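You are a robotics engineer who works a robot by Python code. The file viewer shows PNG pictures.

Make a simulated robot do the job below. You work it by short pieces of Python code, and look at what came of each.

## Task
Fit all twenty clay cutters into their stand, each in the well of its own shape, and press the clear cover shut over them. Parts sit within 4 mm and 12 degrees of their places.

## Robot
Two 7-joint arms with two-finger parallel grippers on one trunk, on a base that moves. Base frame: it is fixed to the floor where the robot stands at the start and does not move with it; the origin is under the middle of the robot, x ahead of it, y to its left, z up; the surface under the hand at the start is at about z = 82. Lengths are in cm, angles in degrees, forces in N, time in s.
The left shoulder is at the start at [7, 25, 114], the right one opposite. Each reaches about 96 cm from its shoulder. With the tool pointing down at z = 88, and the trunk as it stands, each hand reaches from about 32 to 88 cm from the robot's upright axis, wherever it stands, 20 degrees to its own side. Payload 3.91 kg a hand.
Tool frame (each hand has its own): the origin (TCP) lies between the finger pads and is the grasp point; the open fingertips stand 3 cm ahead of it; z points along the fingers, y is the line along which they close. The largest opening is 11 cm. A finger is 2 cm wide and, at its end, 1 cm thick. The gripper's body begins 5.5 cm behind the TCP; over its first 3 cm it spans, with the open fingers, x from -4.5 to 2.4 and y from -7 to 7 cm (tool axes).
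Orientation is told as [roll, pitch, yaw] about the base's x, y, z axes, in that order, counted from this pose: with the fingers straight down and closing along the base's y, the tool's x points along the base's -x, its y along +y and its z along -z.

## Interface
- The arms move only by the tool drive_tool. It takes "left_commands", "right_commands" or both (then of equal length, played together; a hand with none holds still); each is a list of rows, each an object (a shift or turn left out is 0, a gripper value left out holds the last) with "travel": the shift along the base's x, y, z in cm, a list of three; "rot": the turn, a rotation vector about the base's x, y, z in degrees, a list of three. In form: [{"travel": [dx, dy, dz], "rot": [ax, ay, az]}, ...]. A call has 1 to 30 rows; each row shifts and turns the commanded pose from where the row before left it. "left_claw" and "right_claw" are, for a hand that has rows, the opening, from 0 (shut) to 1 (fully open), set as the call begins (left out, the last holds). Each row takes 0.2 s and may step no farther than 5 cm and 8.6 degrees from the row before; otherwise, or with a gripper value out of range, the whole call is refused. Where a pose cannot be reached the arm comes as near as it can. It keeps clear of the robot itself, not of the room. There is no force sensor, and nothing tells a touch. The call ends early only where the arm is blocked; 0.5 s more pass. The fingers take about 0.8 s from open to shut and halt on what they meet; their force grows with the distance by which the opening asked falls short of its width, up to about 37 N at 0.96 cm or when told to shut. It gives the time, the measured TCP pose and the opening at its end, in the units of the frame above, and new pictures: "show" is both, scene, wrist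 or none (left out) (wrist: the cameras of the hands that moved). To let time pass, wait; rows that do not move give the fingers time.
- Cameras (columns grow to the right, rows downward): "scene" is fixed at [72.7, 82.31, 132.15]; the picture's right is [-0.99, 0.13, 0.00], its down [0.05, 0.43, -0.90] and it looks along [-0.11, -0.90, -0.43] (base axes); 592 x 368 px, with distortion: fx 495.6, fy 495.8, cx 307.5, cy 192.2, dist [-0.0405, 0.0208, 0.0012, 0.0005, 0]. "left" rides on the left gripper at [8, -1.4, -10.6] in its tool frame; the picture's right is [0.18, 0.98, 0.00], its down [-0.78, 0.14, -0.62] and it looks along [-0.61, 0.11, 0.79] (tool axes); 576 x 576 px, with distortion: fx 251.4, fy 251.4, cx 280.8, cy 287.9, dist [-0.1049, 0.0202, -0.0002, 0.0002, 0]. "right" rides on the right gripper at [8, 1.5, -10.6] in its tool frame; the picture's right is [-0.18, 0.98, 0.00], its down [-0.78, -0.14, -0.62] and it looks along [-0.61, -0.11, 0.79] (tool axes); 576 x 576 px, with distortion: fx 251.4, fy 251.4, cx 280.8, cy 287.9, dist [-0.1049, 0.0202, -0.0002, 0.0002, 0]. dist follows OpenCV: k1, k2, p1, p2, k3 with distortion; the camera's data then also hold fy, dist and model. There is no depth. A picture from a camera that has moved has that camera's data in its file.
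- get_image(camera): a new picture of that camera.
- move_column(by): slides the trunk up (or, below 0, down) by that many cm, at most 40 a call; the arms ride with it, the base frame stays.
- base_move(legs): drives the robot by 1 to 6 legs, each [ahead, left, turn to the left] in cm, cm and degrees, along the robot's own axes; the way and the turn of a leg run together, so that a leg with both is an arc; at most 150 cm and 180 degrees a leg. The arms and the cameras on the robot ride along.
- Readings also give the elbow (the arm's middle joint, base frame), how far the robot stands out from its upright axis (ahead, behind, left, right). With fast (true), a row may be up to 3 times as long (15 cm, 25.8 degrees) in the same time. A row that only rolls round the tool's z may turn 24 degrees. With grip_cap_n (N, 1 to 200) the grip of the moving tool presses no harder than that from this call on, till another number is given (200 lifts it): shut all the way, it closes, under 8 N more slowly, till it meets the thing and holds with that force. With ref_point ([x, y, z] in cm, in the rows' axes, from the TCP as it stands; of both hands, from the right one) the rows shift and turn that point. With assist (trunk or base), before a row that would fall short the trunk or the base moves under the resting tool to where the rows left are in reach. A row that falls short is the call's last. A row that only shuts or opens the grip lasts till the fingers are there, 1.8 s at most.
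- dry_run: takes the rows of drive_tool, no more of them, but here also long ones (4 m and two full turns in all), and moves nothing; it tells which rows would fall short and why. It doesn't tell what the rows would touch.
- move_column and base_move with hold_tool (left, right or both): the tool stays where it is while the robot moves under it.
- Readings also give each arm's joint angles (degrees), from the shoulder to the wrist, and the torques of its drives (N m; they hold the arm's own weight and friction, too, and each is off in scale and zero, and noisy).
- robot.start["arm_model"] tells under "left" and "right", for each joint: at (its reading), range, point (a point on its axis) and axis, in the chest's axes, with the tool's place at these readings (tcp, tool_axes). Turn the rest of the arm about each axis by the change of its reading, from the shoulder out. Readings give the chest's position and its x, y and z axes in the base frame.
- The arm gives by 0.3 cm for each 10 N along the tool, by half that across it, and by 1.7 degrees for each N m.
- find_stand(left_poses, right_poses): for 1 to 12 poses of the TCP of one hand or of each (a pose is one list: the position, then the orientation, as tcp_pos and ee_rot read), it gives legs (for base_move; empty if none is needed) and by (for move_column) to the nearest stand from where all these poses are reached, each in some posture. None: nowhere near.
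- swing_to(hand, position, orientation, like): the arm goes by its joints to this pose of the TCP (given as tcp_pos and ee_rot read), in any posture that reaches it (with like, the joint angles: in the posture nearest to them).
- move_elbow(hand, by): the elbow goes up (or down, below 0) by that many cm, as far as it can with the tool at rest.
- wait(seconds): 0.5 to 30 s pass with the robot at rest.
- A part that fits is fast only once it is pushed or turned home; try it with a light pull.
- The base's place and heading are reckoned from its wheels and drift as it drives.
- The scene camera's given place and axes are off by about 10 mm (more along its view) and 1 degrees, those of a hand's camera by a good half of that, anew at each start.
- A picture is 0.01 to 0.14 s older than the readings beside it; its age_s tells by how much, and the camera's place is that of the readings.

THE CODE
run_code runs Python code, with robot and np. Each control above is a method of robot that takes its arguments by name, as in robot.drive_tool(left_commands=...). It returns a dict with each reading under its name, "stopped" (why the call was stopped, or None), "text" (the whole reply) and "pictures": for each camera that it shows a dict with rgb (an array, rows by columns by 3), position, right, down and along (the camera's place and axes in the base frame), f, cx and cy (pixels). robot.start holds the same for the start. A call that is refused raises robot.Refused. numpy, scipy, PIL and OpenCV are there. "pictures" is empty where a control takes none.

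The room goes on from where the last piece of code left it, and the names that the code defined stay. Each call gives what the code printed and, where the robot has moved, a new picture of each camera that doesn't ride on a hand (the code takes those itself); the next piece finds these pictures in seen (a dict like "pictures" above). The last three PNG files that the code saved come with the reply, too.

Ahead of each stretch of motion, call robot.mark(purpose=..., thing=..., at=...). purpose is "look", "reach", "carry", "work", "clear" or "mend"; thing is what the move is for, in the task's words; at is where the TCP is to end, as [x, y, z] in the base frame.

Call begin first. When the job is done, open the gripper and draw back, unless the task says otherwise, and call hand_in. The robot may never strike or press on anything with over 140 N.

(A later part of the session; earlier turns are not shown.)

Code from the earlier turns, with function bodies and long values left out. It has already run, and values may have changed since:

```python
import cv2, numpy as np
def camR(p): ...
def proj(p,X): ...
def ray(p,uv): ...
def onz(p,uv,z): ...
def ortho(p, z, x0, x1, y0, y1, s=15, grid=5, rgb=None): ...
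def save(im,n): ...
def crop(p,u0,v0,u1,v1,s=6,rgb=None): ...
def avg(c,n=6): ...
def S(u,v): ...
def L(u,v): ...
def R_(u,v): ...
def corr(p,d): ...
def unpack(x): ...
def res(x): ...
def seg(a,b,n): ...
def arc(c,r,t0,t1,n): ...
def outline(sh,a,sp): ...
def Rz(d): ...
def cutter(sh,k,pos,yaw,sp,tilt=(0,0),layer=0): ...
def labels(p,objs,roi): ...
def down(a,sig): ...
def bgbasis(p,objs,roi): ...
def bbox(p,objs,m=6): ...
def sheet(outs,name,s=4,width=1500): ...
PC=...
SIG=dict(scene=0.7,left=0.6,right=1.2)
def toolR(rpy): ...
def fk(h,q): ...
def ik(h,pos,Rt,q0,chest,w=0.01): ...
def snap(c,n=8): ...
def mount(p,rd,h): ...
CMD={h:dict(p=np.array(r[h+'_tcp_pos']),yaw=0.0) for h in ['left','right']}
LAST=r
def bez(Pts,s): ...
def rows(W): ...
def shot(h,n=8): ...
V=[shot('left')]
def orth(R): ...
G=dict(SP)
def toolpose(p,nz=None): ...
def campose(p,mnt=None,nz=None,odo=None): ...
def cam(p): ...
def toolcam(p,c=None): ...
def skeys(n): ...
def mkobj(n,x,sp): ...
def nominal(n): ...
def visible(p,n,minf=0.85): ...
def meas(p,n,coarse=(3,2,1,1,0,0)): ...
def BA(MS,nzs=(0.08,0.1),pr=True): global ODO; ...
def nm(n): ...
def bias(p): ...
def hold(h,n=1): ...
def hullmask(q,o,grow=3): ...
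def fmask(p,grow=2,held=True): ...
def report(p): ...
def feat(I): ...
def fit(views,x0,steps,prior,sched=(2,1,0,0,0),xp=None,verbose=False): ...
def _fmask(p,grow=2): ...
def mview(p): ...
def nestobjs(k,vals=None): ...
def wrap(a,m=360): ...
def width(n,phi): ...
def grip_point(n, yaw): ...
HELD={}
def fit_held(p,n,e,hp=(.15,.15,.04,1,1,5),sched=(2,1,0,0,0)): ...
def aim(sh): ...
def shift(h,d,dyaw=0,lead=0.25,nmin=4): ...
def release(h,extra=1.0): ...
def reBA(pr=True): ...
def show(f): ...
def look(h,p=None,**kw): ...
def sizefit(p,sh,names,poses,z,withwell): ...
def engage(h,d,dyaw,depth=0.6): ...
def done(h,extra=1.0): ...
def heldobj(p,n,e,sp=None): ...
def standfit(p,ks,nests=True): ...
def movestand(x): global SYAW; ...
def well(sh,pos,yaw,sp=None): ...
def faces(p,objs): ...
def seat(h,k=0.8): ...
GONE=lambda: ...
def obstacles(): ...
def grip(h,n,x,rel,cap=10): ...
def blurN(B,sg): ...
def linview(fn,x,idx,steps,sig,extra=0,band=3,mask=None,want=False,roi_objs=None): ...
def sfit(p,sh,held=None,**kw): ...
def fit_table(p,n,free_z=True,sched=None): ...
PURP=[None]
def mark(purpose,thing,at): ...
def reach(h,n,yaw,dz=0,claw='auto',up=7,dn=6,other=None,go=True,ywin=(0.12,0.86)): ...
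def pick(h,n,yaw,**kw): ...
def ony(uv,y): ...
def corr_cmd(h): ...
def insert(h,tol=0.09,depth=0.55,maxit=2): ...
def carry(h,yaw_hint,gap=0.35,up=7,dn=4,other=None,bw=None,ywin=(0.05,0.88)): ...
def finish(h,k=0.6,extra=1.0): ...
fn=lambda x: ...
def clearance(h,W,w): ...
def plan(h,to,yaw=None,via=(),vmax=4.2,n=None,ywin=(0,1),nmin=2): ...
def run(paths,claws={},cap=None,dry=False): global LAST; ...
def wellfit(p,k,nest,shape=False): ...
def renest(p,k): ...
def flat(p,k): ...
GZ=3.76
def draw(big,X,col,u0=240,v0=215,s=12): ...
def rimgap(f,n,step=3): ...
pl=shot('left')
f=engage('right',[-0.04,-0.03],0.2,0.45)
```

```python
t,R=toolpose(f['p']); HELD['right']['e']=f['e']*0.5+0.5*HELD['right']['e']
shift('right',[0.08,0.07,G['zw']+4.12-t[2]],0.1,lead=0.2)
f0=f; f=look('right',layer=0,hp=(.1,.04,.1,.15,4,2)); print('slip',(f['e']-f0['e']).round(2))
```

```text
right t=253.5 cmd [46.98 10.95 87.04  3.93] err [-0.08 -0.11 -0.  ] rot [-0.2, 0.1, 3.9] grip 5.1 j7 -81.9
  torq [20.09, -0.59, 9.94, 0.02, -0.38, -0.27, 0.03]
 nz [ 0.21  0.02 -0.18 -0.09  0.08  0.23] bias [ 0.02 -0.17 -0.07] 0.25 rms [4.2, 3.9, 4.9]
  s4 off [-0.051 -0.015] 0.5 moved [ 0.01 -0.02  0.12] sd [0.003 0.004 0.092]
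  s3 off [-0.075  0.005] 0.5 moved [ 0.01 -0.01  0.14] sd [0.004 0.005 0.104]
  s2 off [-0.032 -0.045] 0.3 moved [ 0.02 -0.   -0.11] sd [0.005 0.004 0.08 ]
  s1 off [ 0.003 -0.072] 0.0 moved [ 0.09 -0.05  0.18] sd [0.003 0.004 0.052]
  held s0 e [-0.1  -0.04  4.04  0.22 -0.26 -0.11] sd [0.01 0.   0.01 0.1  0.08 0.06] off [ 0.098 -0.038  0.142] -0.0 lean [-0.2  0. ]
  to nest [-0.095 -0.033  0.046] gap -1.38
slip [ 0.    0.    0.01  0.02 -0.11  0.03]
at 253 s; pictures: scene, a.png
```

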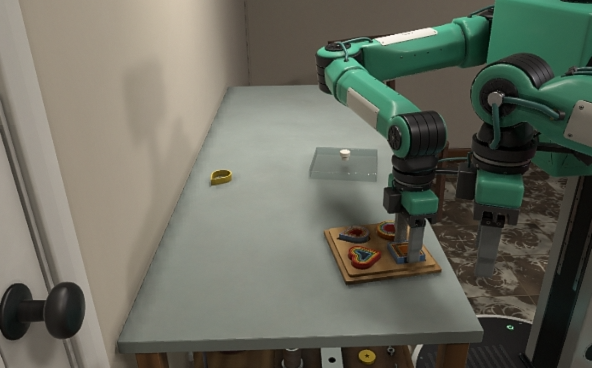

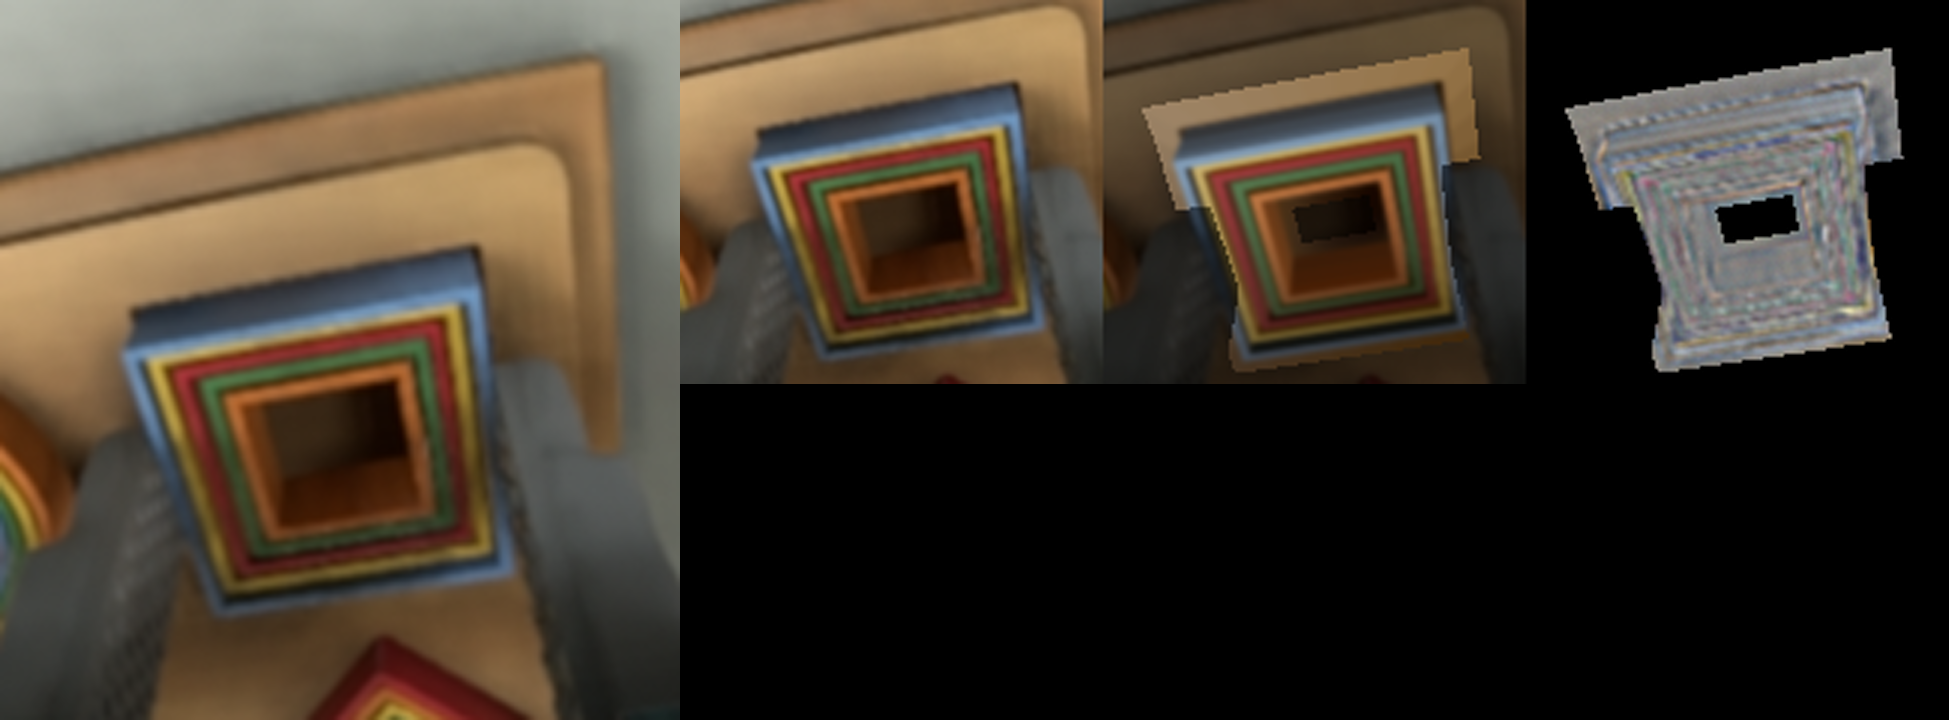

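```python
g=done('right',1.0); x=flat(V[-1],'s')
for yw in (-97,-105):
    try: W=reach('right','d0',yw,claw=6.7,go=False)
    except AssertionError: print('no',yw)
print(W.round(1))
```

```text
right t=254.0 cmd [46.98 10.95 87.04  3.93] err [-0.07 -0.15 -0.11] rot [-0.3, 0.1, 3.9] grip 6.15 j7 -81.9
 nz [-0.04 -0.08 -0.22 -0.08  0.05  0.26] bias [-0.01 -0.18 -0.15] 0.24 rms [4.3, 4.1, 4.9]
  s4 off [-0.051 -0.029] 0.4 moved [ 0.02 -0.04  0.05] sd [0.003 0.004 0.087]
  s3 off [-0.072 -0.007] 0.5 moved [ 0.02 -0.02  0.12] sd [0.004 0.005 0.096]
  s2 off [-0.032 -0.055] 0.3 moved [ 0.02 -0.01 -0.08] sd [0.004 0.004 0.077]
  s1 off [ 0.003 -0.078] 0.1 moved [ 0.09 -0.05  0.27] sd [0.003 0.003 0.039]
  s0 off [ 0.072 -0.038] 0.2 moved [-0.03  0.    0.22] sd [0.003 0.003 0.042]
  flat? s0 off [ 0.06 -0.04  0.03] tilt [-0.3 -0. ] rms 4.3
d0 width 4.82 rows 19 every row is in reach {'d0': 0.83, 'nest c': 0.46, 'nest s': 0.7, 'stand': 0.43, 'wall': 1.9}
d0 width 4.82 rows 20 every row is in reach {'d0': 0.8, 'nest c': 0.46, 'nest s': 0.7, 'stand': 0.43, 'wall': 1.6}
[[  47.    11.    87.     3.9]
 [  47.    11.    88.2    3.9]
 [  47.1   10.8   89.6    3.2]
 [  47.6   10.2   90.5   -2.9]
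 [  48.8    8.8   91.3  -10.8]
 [  50.5    6.8   91.8  -18.3]
 [  52.5    4.4   92.1  -25.5]
 [  54.6    1.8   92.2  -32.3]
 [  56.9   -0.9   92.3  -38.7]
 [  59.2   -3.7   92.2  -45. ]
 [  61.6   -6.5   92.1  -51. ]
 [  63.9   -9.3   92.   -57. ]
 [  66.3  -12.2   91.8  -62.9]
 [  68.6  -15.    91.5  -68.9]
 [  71.   -17.8   91.2  -74.9]
 [  73.3  -20.6   90.7  -81.1]
 [  75.5  -23.2   90.2  -87.6]
 [  77.6  -25.8   89.6  -94.4]
 [  79.4  -27.9   88.7 -101.7]
 [  80.6  -29.4   87.1 -105. ]
 [  80.8  -29.6   85.6 -105. ]]
at 254 s; pictures: scene, a.png, c.png
```

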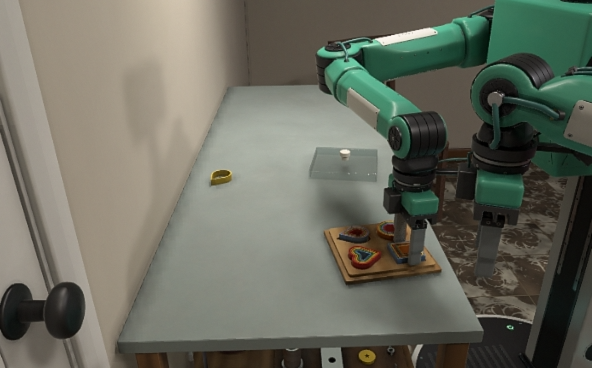

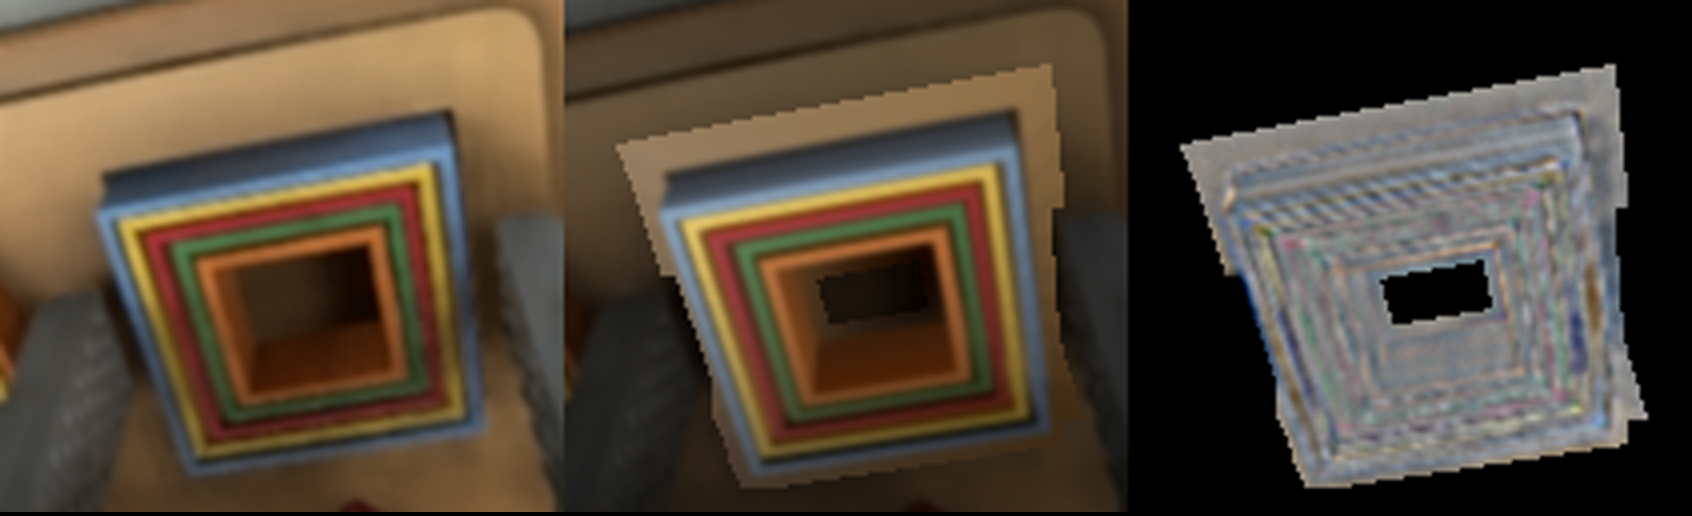

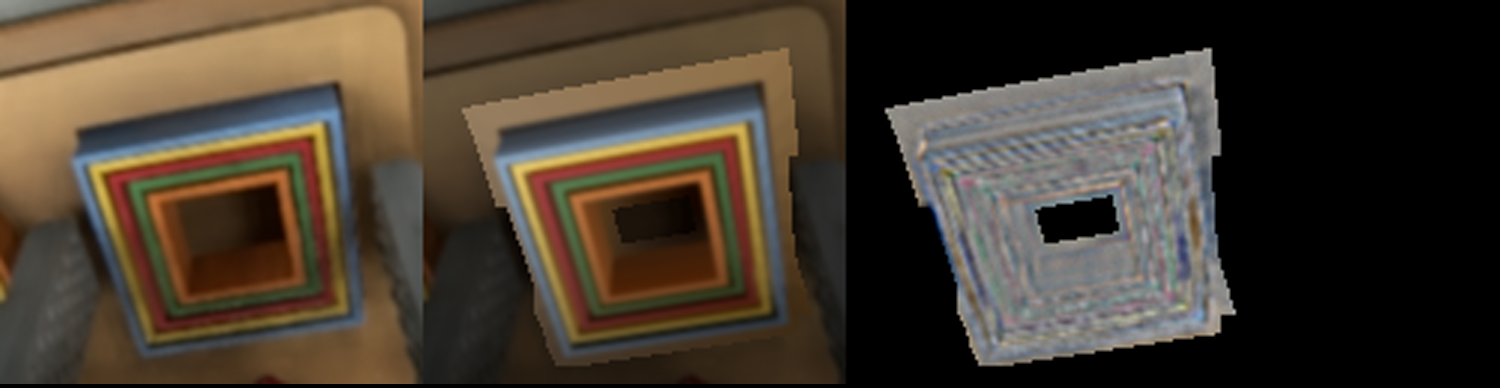

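```python
e=pick('right','d0',-99,claw=6.8,up=7,dn=7.5)
```

```text
d0 width 4.82 rows 20 every row is in reach {'d0': 0.93, 'nest c': 0.41, 'nest s': 0.75, 'stand': 0.43, 'wall': 1.8}
right t=258.5 cmd [ 80.79 -29.57  85.58 -99.  ] err [-0.07 -0.09  0.19] rot [-0.1, 0.2, -98.6] grip 6.82 j7 -47.9
 fit [ 80.78 -29.56  81.85  52.99] was [ 80.78 -29.71  53.07] rel [-0.   -0.09  3.9 ] rms 4.6
 grip point off [ 0.06 -0.09]
right t=259.8 cmd [ 80.79 -29.57  85.58 -99.  ] err [-0.07 -0.08  0.21] rot [-0.3, -0.1, -98.8] grip 4.75 j7 -47.9
 in hand [ -0.07  -0.07   3.88  -0.21  -0.07 151.57] from [ -0.    -0.09   3.9  151.66] rms 4.6 width 4.75 4.82
at 260 s; pictures: scene, b.png
```

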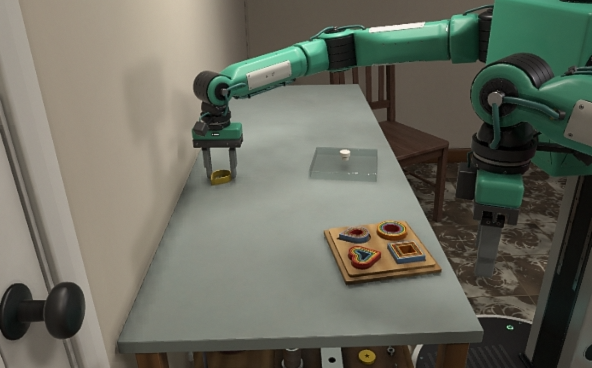

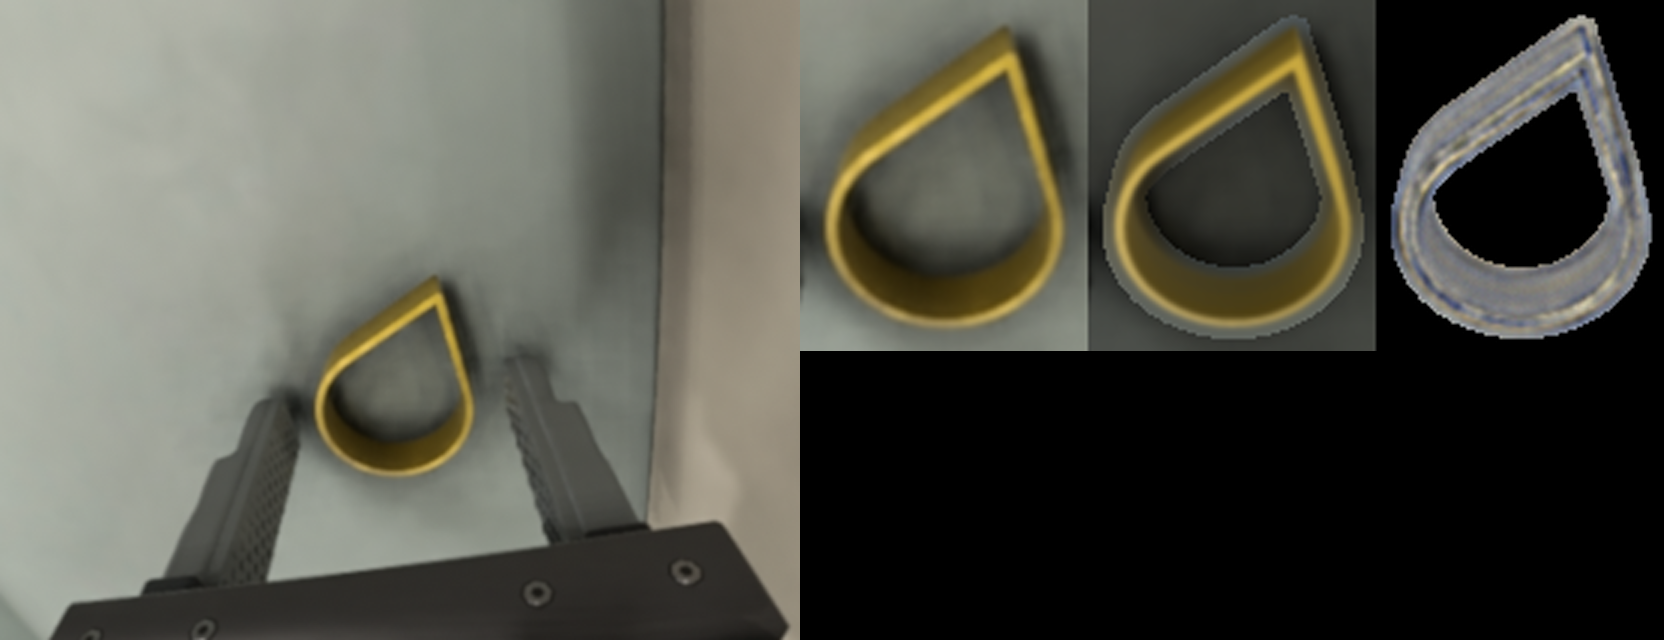

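```python
f=carry('right',-148,bw=[-0.02,-0.17,-0.05],ywin=(0.3,0.9),gap=0.4)
rimgap(f,'d0',5)
```

```text
rows 18 every row is in reach {'nest d': 0.47, 'stand': 1.4, 'wall': 1.7}
right t=263.8 cmd [  54.54    3.84   88.64 -147.91] err [-0.16 -0.04  0.05] rot [0.0, -0.1, -147.6] grip 0.0 j7 58.1
Traceback (most recent call last):
  File "code118", line 1, in <module>
    f=carry('right',-148,bw=[-0.02,-0.17,-0.05],ywin=(0.3,0.9),gap=0.4)
  File "code62", line 11, in carry
    r=run(paths); assert abs(r[h+'_grip_width']-HELD[h]['w'])<0.1
                         ^^^^^^^^^^^^^^^^^^^^^^^^^^^^^^^^^^^^^^^^
AssertionError
at 264 s; pictures: scene
```

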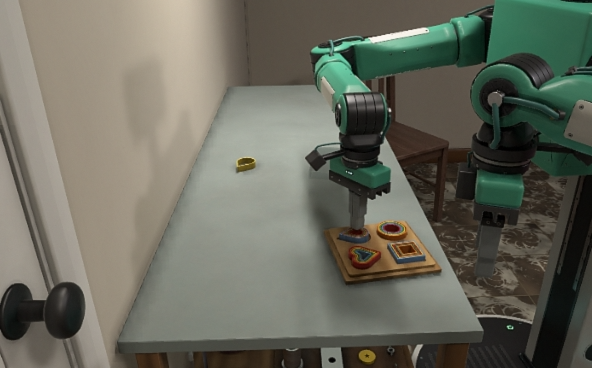

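```python
HELD.pop('right')
ps=snap('scene',16); ps['cam']='scene'; pr=shot('right'); V.append(pr)
qs=cam(ps); print(onz(qs,np.array([246.,166.]),G['zt']+0.3))
save(crop(ps,215,140,280,190,12),'a.png'); save(pr['rgb'],'b.png')
```

```text
[[ 74.89621792 -36.62170549  82.09082669]]
at 264 s; pictures: a.png, b.png
```

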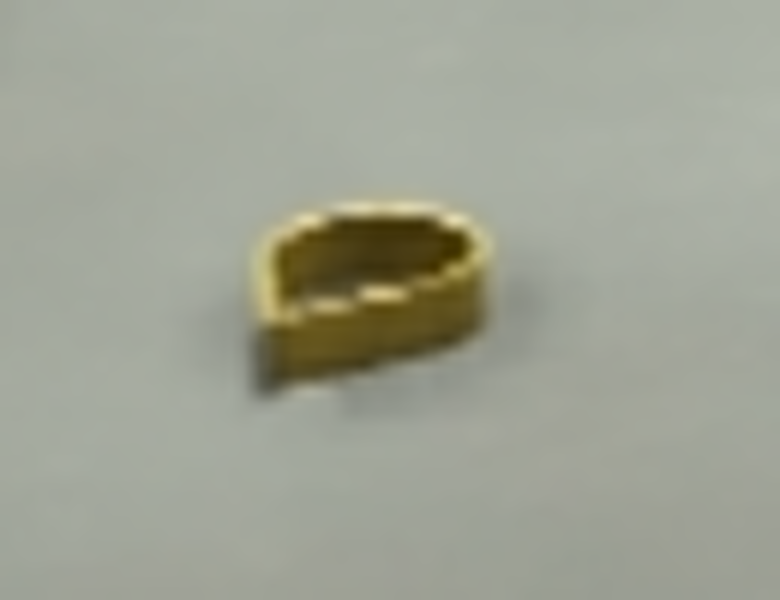

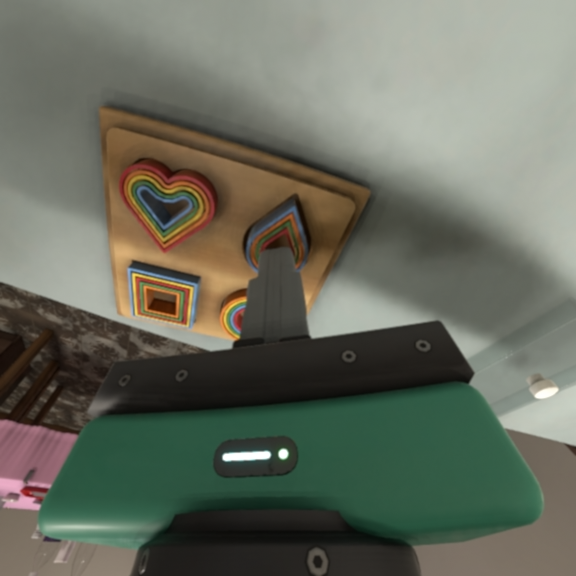

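```python
best=None
for y0 in (50,65,80):
    def fn(x): return qs,[cutter('d',0,[x[0],x[1],G['zt']],x[2],G)]
    x,sd,o,_=fit([dict(fn=fn,sig=SIG['scene'])],[74.7,-37.6,y0],[.05,.1,2],[3,3,40],sched=(3,2,1,0.5,0,0,0))
    print(x.round(2),np.round(sd,2),o[0]['rms'])
    if best is None or o[0]['rms']<best[0]: best=(o[0]['rms'],x,o)
sheet(best[2],'a.png',10)
```

```text
[ 74.93 -37.4   55.86] [0.02 0.04 0.99] 10.089125481622263
[ 74.93 -37.41  55.72] [0.03 0.04 1.02] 10.180081769254532
[ 74.96 -37.41  56.21] [0.02 0.04 0.95] 10.069106147049574
at 264 s; pictures: a.png
```

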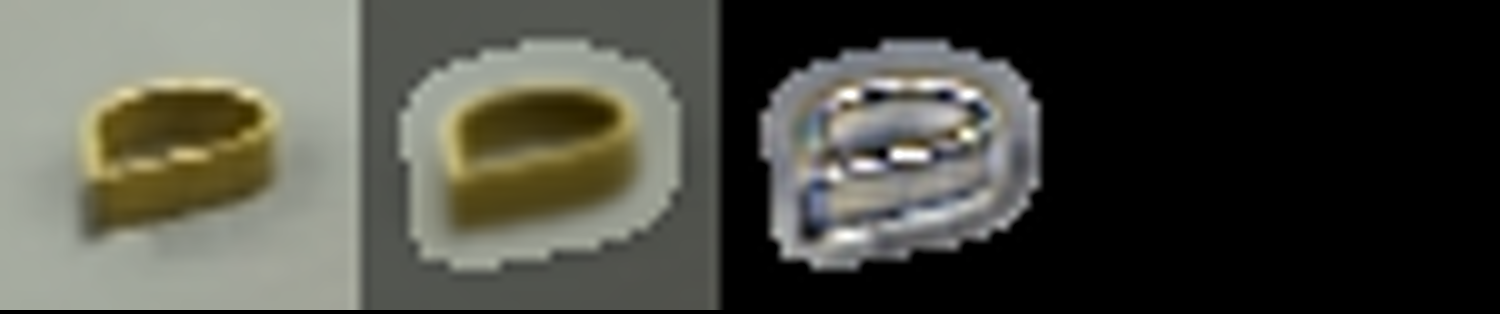

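```python
PC['d0']=np.array([74.94,-37.4,56.0]); PURP[0]='mend'
OLDD0=V[-2]
GZ0=GZ; GZ=3.55
p,x,rel=reach('right','d0',-124,claw=7.3,up=5,dn=7)
PC['d0']=[x[0],x[1],x[3]]; g,_=grip_point('d0',CMD['right']['yaw']); t,R=toolpose(p); print('off',(R.T@np.r_[g-t[:2],0]).round(2), t[2]-G['zt'])
```

```text
d0 width 4.81 rows 15 every row is in reach {'d0': 1.06}
right t=267.3 cmd [  74.87  -37.4    85.37 -124.  ] err [-0.19 -0.44  0.14] rot [0.0, 0.0, -123.8] grip 7.32 j7 -21.7
 fit [ 74.59 -36.84  82.01  56.6 ] was [ 74.94 -37.4   56.  ] rel [ 0.75 -0.66  3.58] rms 5.4
off [ 0.63 -0.66  0.  ] 3.806146973556338
at 267 s; pictures: scene, b.png
```

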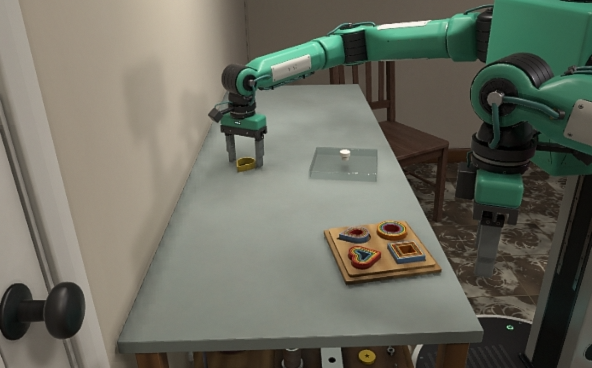

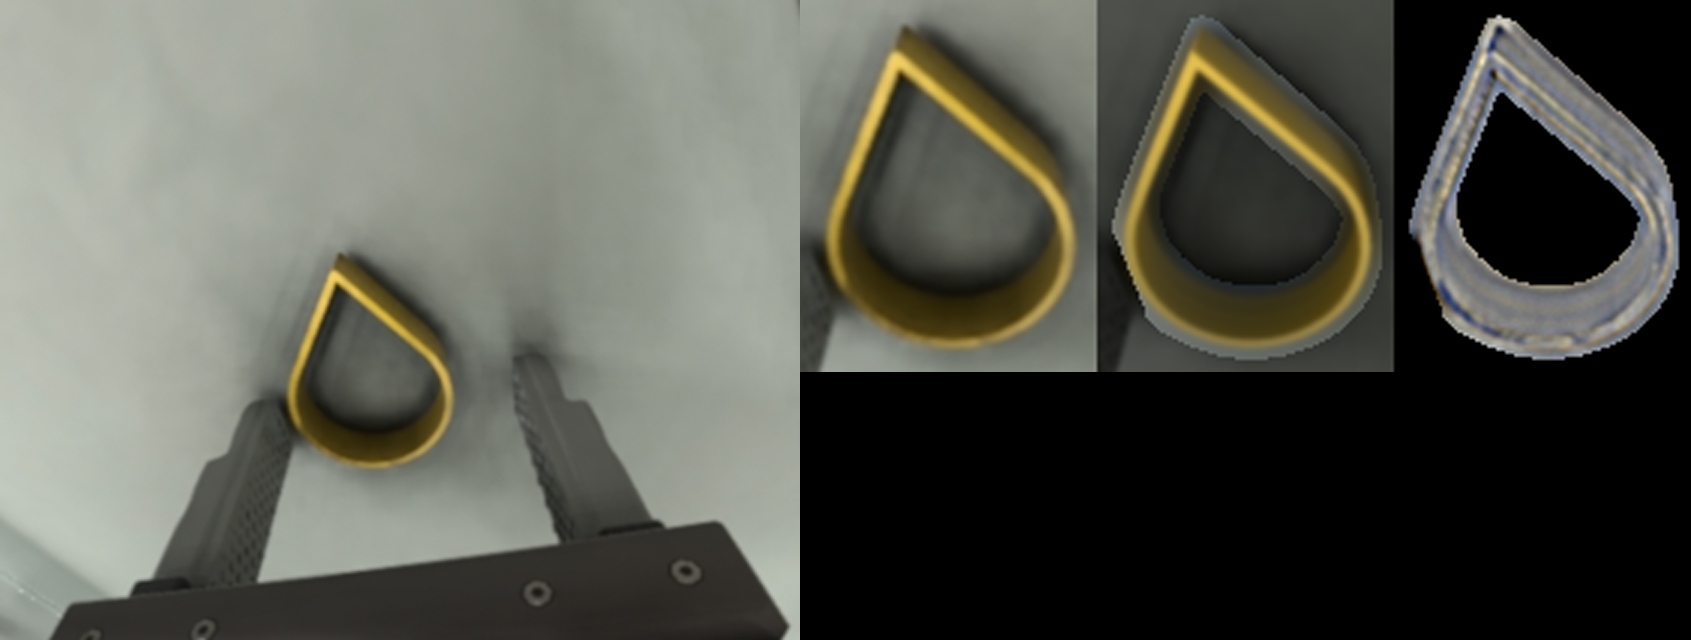

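```python
pn=shot('right',24); xn,_,o,reln=fit_table(pn,'d0'); print(xn.round(2),reln.round(2),bias(pn))
print([ (i,v['cam'],v['cmd']['p'].round(1),v['w']) for i,v in list(enumerate(V))[-4:]])
sv=PC['d0']; PC['d0']=[80.78,-29.56,53]; xo,_,o2,_=fit_table(OLDD0,'d0'); PC['d0']=sv; print(xo.round(2))
def unwrap(p,x,r=2.41-0.18):
    th=np.radians(np.arange(70,290,0.5)); zz=np.linspace(1.45,0.1,30)
    T,Z=np.meshgrid(th,zz); a=np.radians(x[3])
    X=np.stack([x[0]+r*np.cos(T+a),x[1]+r*np.sin(T+a),x[2]+Z],-1); uv=proj(cam(p),X).astype(np.float32)
    return cv2.remap(p['rgb'].astype(np.float32),uv[...,0],uv[...,1],cv2.INTER_CUBIC)
A=unwrap(OLDD0,xo); B=unwrap(pn,xn)
def hp(A):
    g=np.log(A[...,:2].mean(-1).clip(3)); return g-cv2.GaussianBlur(g,(0,0),14,sigmaY=0.5)
im=np.vstack([np.repeat(np.repeat(i,3,0),3,1) for i in [A.clip(0,255)*1.5,B.clip(0,255)*1.5,np.dstack([128+1500*hp(A)]*3),np.dstack([128+1500*hp(B)]*3),np.dstack([128+1500*hp(B)[::-1,::-1]]*3)]]).clip(0,255).astype(np.uint8)
save(im,'a.png')
```

```text
[ 74.59 -36.84  82.01  56.62] [ 0.75 -0.66  3.59] (array([-0.14790653, -0.42912362,  0.22614697]), np.float64(0.2772001271023896))
[(96, 'right', array([47., 11., 87.]), 6.15), (97, 'right', array([ 80.8, -29.6,  85.6]), 6.82), (98, 'right', array([54.5,  3.8, 88.6]), 0.0), (99, 'right', array([ 74.9, -37.4,  85.4]), 7.32)]
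[ 80.78 -29.56  81.85  52.99]
at 267 s; pictures: a.png
```

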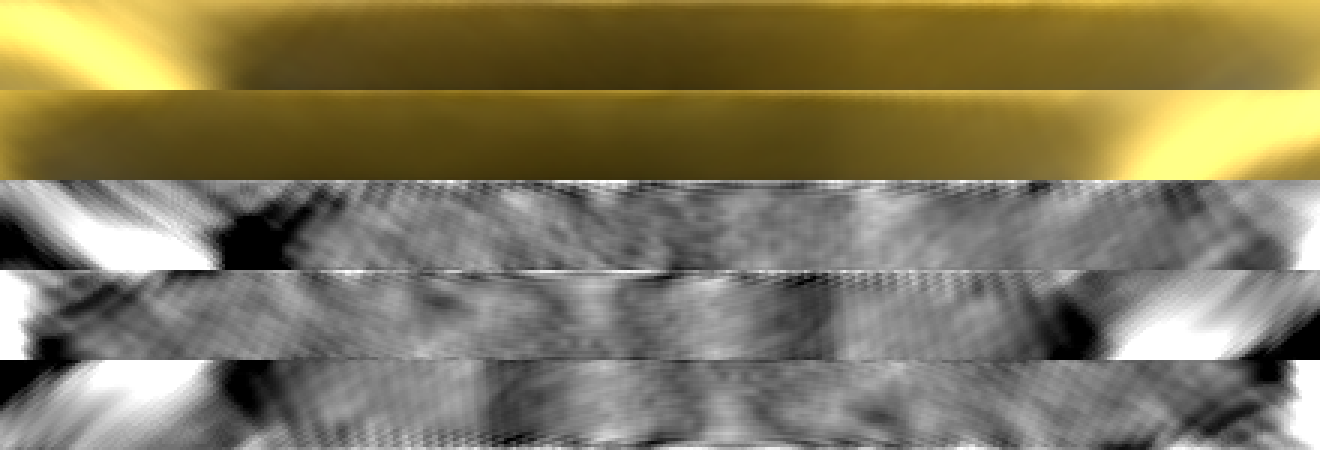

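```python
run({'right':plan('right',np.array([74.66,-36.66,85.3]),-123.6,nmin=3)})
p=shot('right'); V.append(p); x,sd,o,rel=fit_table(p,'d0'); print(x.round(2),rel.round(2),bias(p),LAST['right_joint torques'])
save(crop(p,80,60,480,380,2),'b.png')
```

```text
right t=268.2 cmd [  74.66  -36.66   85.3  -123.6 ] err [-0.3  -0.24  0.05] rot [0.0, 0.0, -123.4] grip 7.32 j7 -20.8
[ 74.58 -36.86  81.84  56.5 ] [0.13 0.1  3.5 ] (array([-0.23366347, -0.24502674,  0.03695328]), np.float64(0.2702720203290596)) [23.27, 3.44, 9.99, -0.37, -0.3, -0.32, 0.01]
at 268 s; pictures: scene, b.png
```

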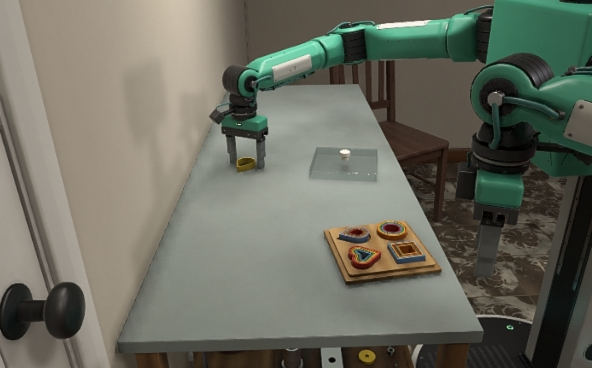

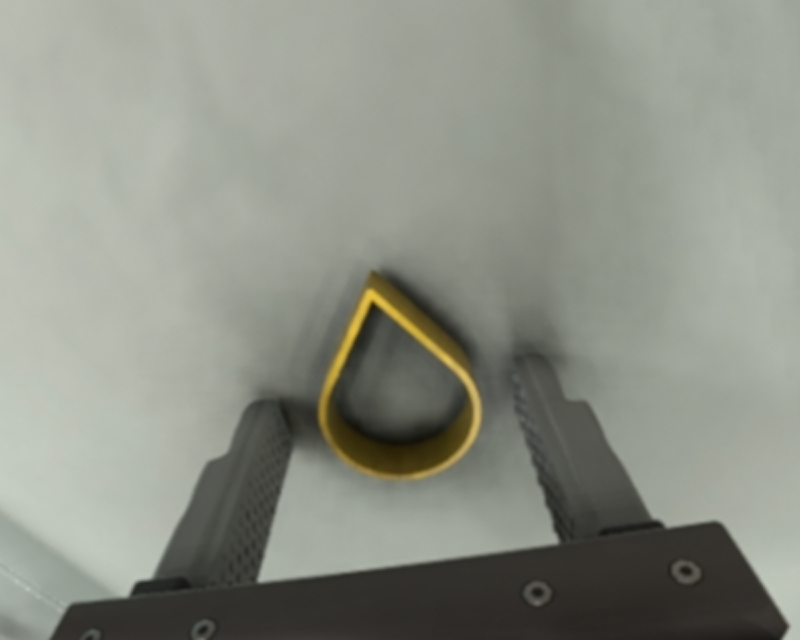

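```python
PC['d0']=[x[0],x[1],x[3]]
e=grip('right','d0',x,rel); GZ=GZ0
save(crop(HELD['right']['pg'],195,150,365,330,4),'b.png')
```

```text
right t=270.2 cmd [  74.66  -36.66   85.3  -123.6 ] err [-0.1  -0.18  0.01] rot [-0.1, 0.3, -123.3] grip 4.74 j7 -21.0
 in hand [  0.1   -0.06   3.47  -0.03  -0.19 179.19] from [  0.13   0.1    3.5  179.78] rms 4.7 width 4.74 4.81
at 270 s; pictures: scene, b.png
```

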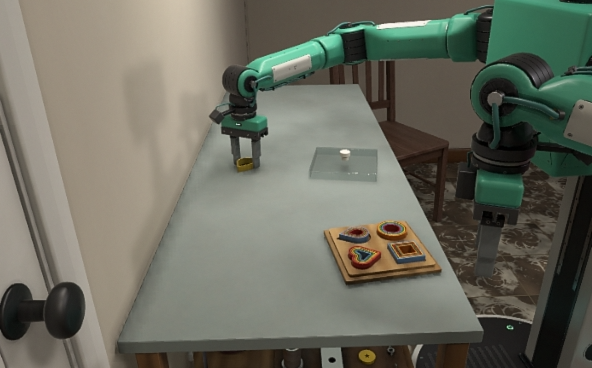

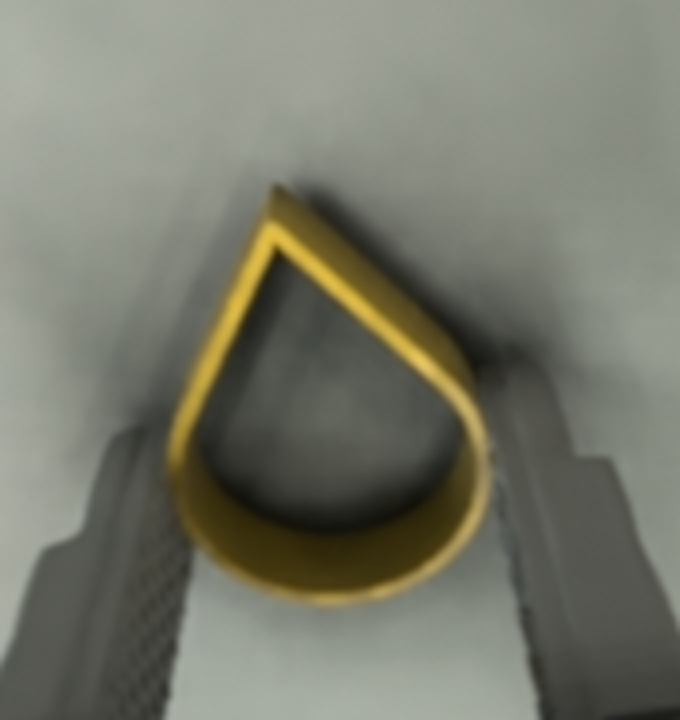

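```python
PURP[0]=None
f=carry('right',-175,bw=[-0.08,-0.15,-0.02],ywin=(0.15,0.88),gap=0.4,up=6)
rimgap(f,'d0',5)
```

```text
rows 18 every row is in reach {'nest h': 1.4, 'nest d': 0.44, 'stand': 1.37}
right t=274.3 cmd [  54.4     3.78   88.2  -175.52] err [-0.04 -0.23 -0.05] rot [0.1, -0.3, -175.4] grip 4.74 j7 85.9
 nz [ 0.08 -0.1  -0.17 -0.11 -0.13  0.19] bias [ 0.09 -0.29 -0.12] 0.24 rms [5.5, 7.5, 5.8, 3.7]
  d4 off [ 0.012 -0.007] -0.2 moved [-0.1  -0.01  0.24] sd [0.011 0.008 0.572]
  d3 off [ 0.089 -0.011] 0.1 moved [-0.04 -0.01  0.27] sd [0.01  0.006 0.251]
  d2 off [ 0.091 -0.006] 0.6 moved [-0.03 -0.02  0.59] sd [0.007 0.005 0.154]
  d1 off [0.11  0.028] 0.9 moved [-0.    0.01  1.22] sd [0.007 0.006 0.23 ]
  held d0 e [  0.17  -0.06   3.44  -0.03  -0.41 179.15] sd [0.   0.   0.01 0.05 0.12 0.07] off [ 0.351 -0.13   1.842] -0.1 lean [0.5 0.2]
  to nest [-0.241  0.158  1.018] gap 0.32
[3.95 0.09] gap 0.491 z over top 0.29
[2.17 1.25] gap 0.098 z over top 0.3
[0.6  2.04] gap 0.019 z over top 0.31
[-0.89  1.76] gap -0.129 z over top 0.33
[-1.86  0.6 ] gap -0.157 z over top 0.34
[-1.86 -0.91] gap -0.037 z over top 0.34
[-0.9  -2.08] gap 0.154 z over top 0.34
[ 0.59 -2.36] gap 0.328 z over top 0.32
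[ 2.02 -1.57] gap 0.406 z over top 0.31
[ 3.63 -0.18] gap 0.443 z over top 0.29
at 274 s; pictures: scene, a.png
```

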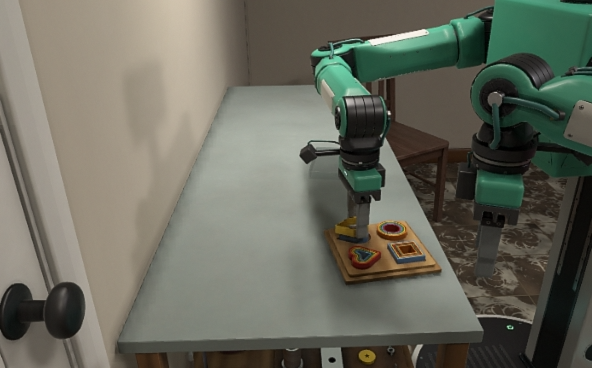

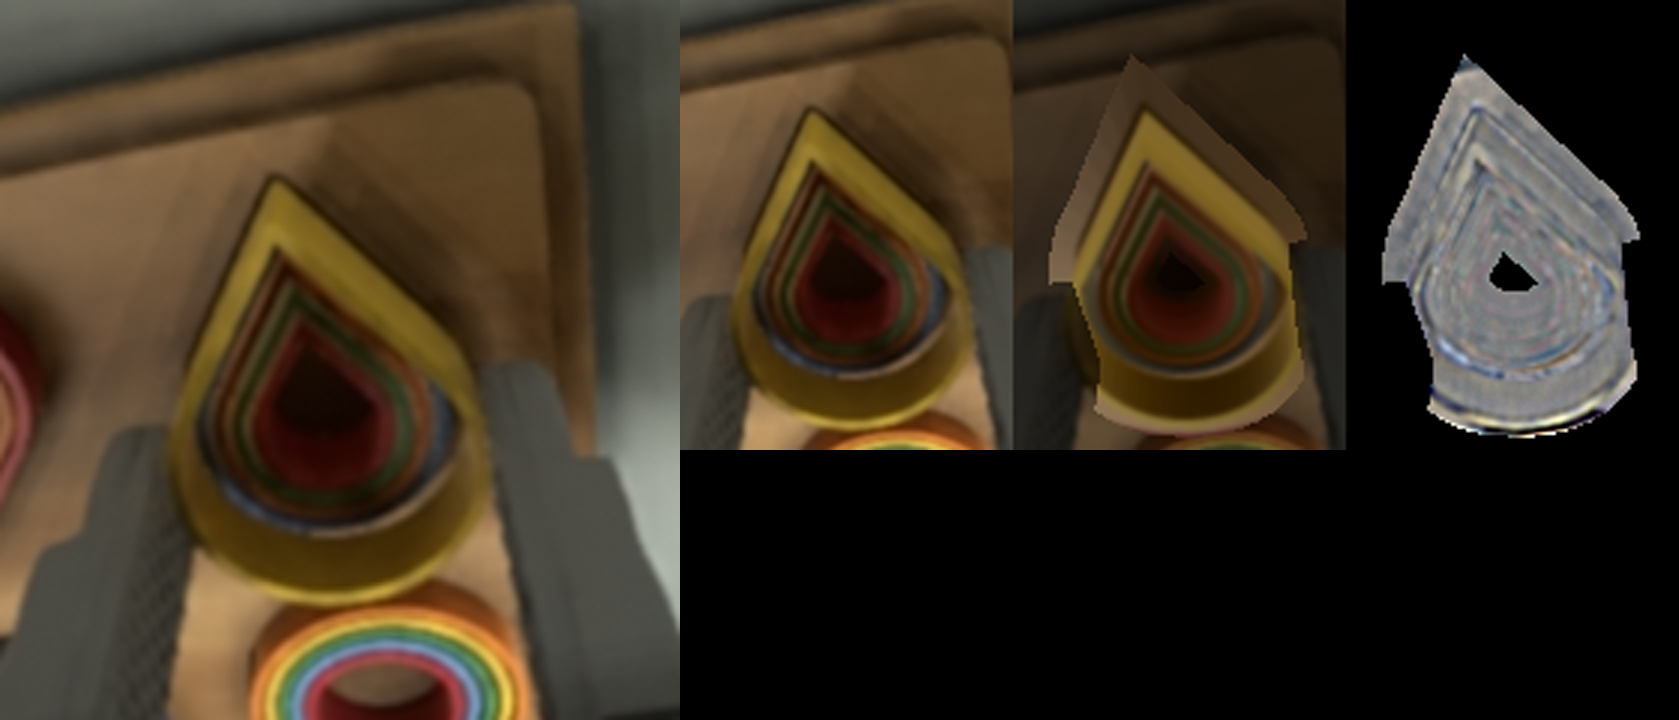

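```python
HELD['right']['e']=f['e']
shift('right',[-0.2,0.13,-0.06],0.2,nmin=3); f=look('right'); rimgap(f,'d0',5)
```

```text
right t=275.1 cmd [  54.2     3.91   88.14 -175.32] err [-0.14 -0.06 -0.21] rot [0.1, -0.3, -175.4] grip 4.74 j7 86.2
  torq [22.24, -0.54, 10.33, 0.35, -0.31, -0.28, -0.01]
 nz [ 0.17 -0.17 -0.17 -0.04 -0.11  0.25] bias [ 0.12 -0.26 -0.12] 0.07 rms [5.2, 7.4, 5.3, 3.8]
  d4 off [0.033 0.007] 0.1 moved [-0.08  0.01  0.55] sd [0.011 0.008 0.448]
  d3 off [0.091 0.   ] 0.5 moved [-0.04 -0.    0.65] sd [0.008 0.005 0.224]
  d2 off [0.097 0.006] 0.9 moved [-0.03 -0.    0.89] sd [0.008 0.005 0.142]
  d1 off [0.138 0.008] 1.7 moved [ 0.03 -0.01  2.04] sd [0.006 0.005 0.182]
  held d0 e [  0.16  -0.06   3.44  -0.05   0.39 179.45] sd [0.   0.   0.01 0.05 0.09 0.08] off [0.164 0.034 1.79 ] 0.2 lean [-0.3  0.1]
  to nest [-0.026 -0.026  1.505] gap 0.27
[3.74 0.3 ] gap 0.24 z over top 0.29
[1.95 1.45] gap 0.133 z over top 0.28
[0.37 2.23] gap 0.154 z over top 0.27
[-1.11  1.94] gap 0.133 z over top 0.26
[-2.07  0.77] gap 0.108 z over top 0.26
[-2.07 -0.74] gap 0.09 z over top 0.26
[-1.1 -1.9] gap 0.087 z over top 0.27
[ 0.39 -2.17] gap 0.1 z over top 0.27
[ 1.81 -1.38] gap 0.129 z over top 0.28
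[3.42 0.02] gap 0.185 z over top 0.29
at 275 s; pictures: scene, a.png
```

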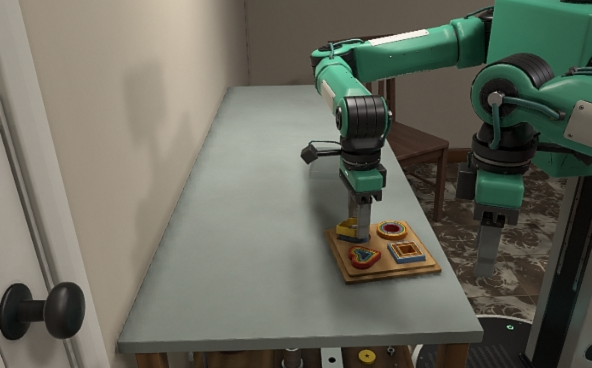

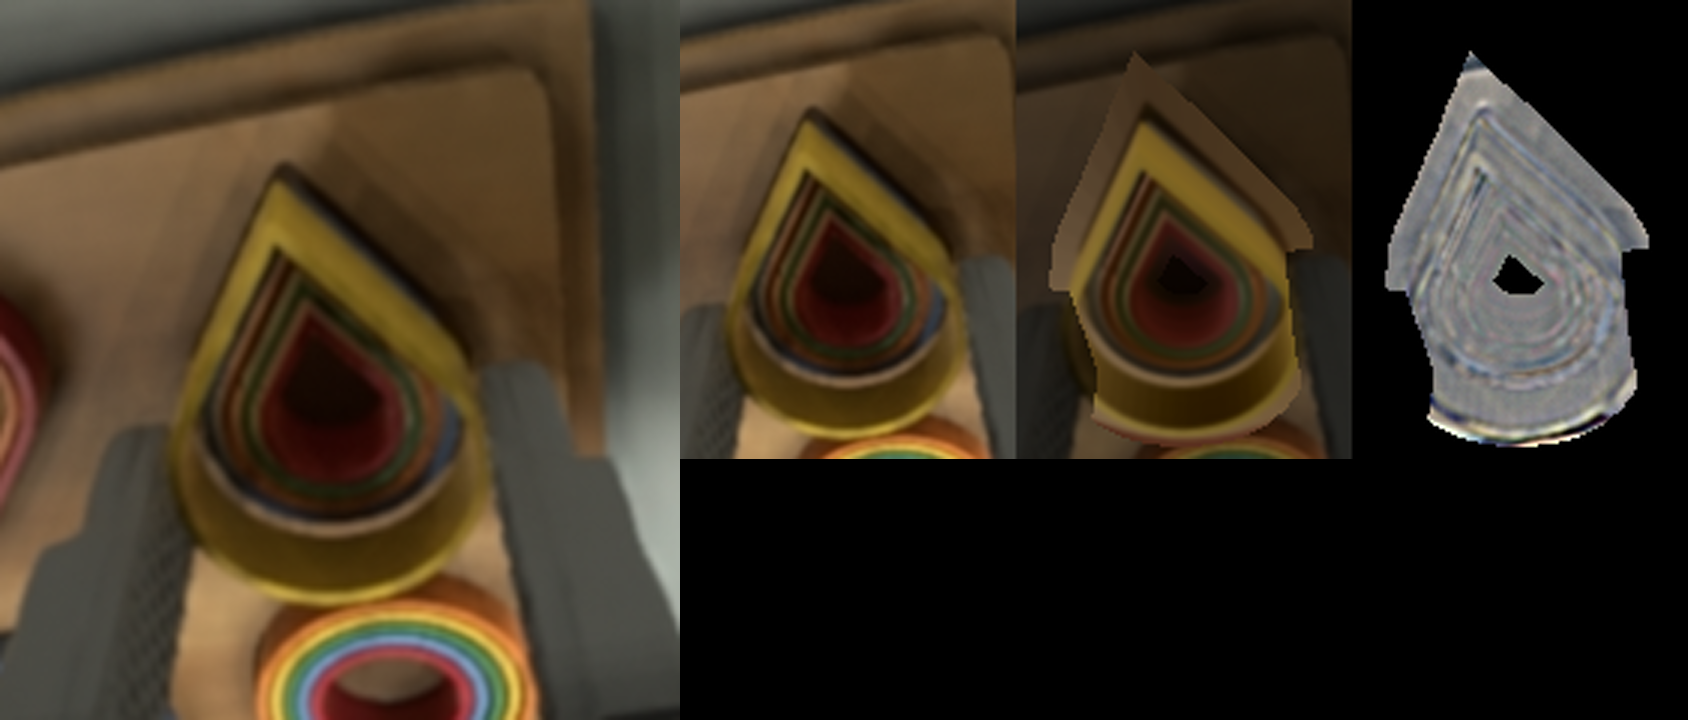

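```python
f=engage('right',[-0.03,-0.02],0.1,0.45); rimgap(f,'d0',5)
```

```text
right t=276.2 cmd [  54.17    3.89   87.42 -175.22] err [-0.17 -0.17  0.24] rot [0.2, 0.2, -175.0] grip 4.73 j7 85.8
  torq [20.74, -0.65, 8.39, 0.59, -0.45, -0.6, 0.03]
 nz [ 0.19 -0.07 -0.05  0.15 -0.16  0.32] bias [ 0.04 -0.22  0.04] 0.59 rms [5.0, 6.6, 5.4, 3.8]
  d4 off [0.064 0.001] -0.6 moved [-0.05  0.   -0.13] sd [0.01  0.008 0.459]
  d3 off [ 0.099 -0.013] 0.7 moved [-0.03 -0.02  0.87] sd [0.007 0.005 0.195]
  d2 off [0.105 0.02 ] -0.7 moved [-0.02  0.01 -0.71] sd [0.007 0.007 0.252]
  d1 off [-0.033  0.043] -1.4 moved [-0.14  0.03 -1.09] sd [0.008 0.006 0.206]
  held d0 e [  0.13  -0.05   3.31  -0.31  -4.55 177.9 ] sd [0.01 0.   0.01 0.1  0.14 0.07] off [0.056 0.032 1.364] -0.7 lean [4.3 0.3]
  to nest [-0.089  0.011 -0.686] gap -0.16
  slip [-0.03  0.01 -0.13 -0.26 -4.94 -1.55]
[3.79 0.2 ] gap 0.279 z over top -0.43
[2.02 1.38] gap 0.167 z over top -0.31
[0.47 2.19] gap 0.129 z over top -0.2
[-1.02  1.92] gap 0.069 z over top -0.08
[-1.99  0.77] gap 0.028 z over top -0.0
[-2.01 -0.74] gap 0.038 z over top 0.0
[-1.06 -1.92] gap 0.088 z over top -0.06
[ 0.41 -2.22] gap 0.15 z over top -0.17
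[ 1.85 -1.44] gap 0.177 z over top -0.28
[ 3.47 -0.07] gap 0.148 z over top -0.41
at 276 s; pictures: scene, a.png
```

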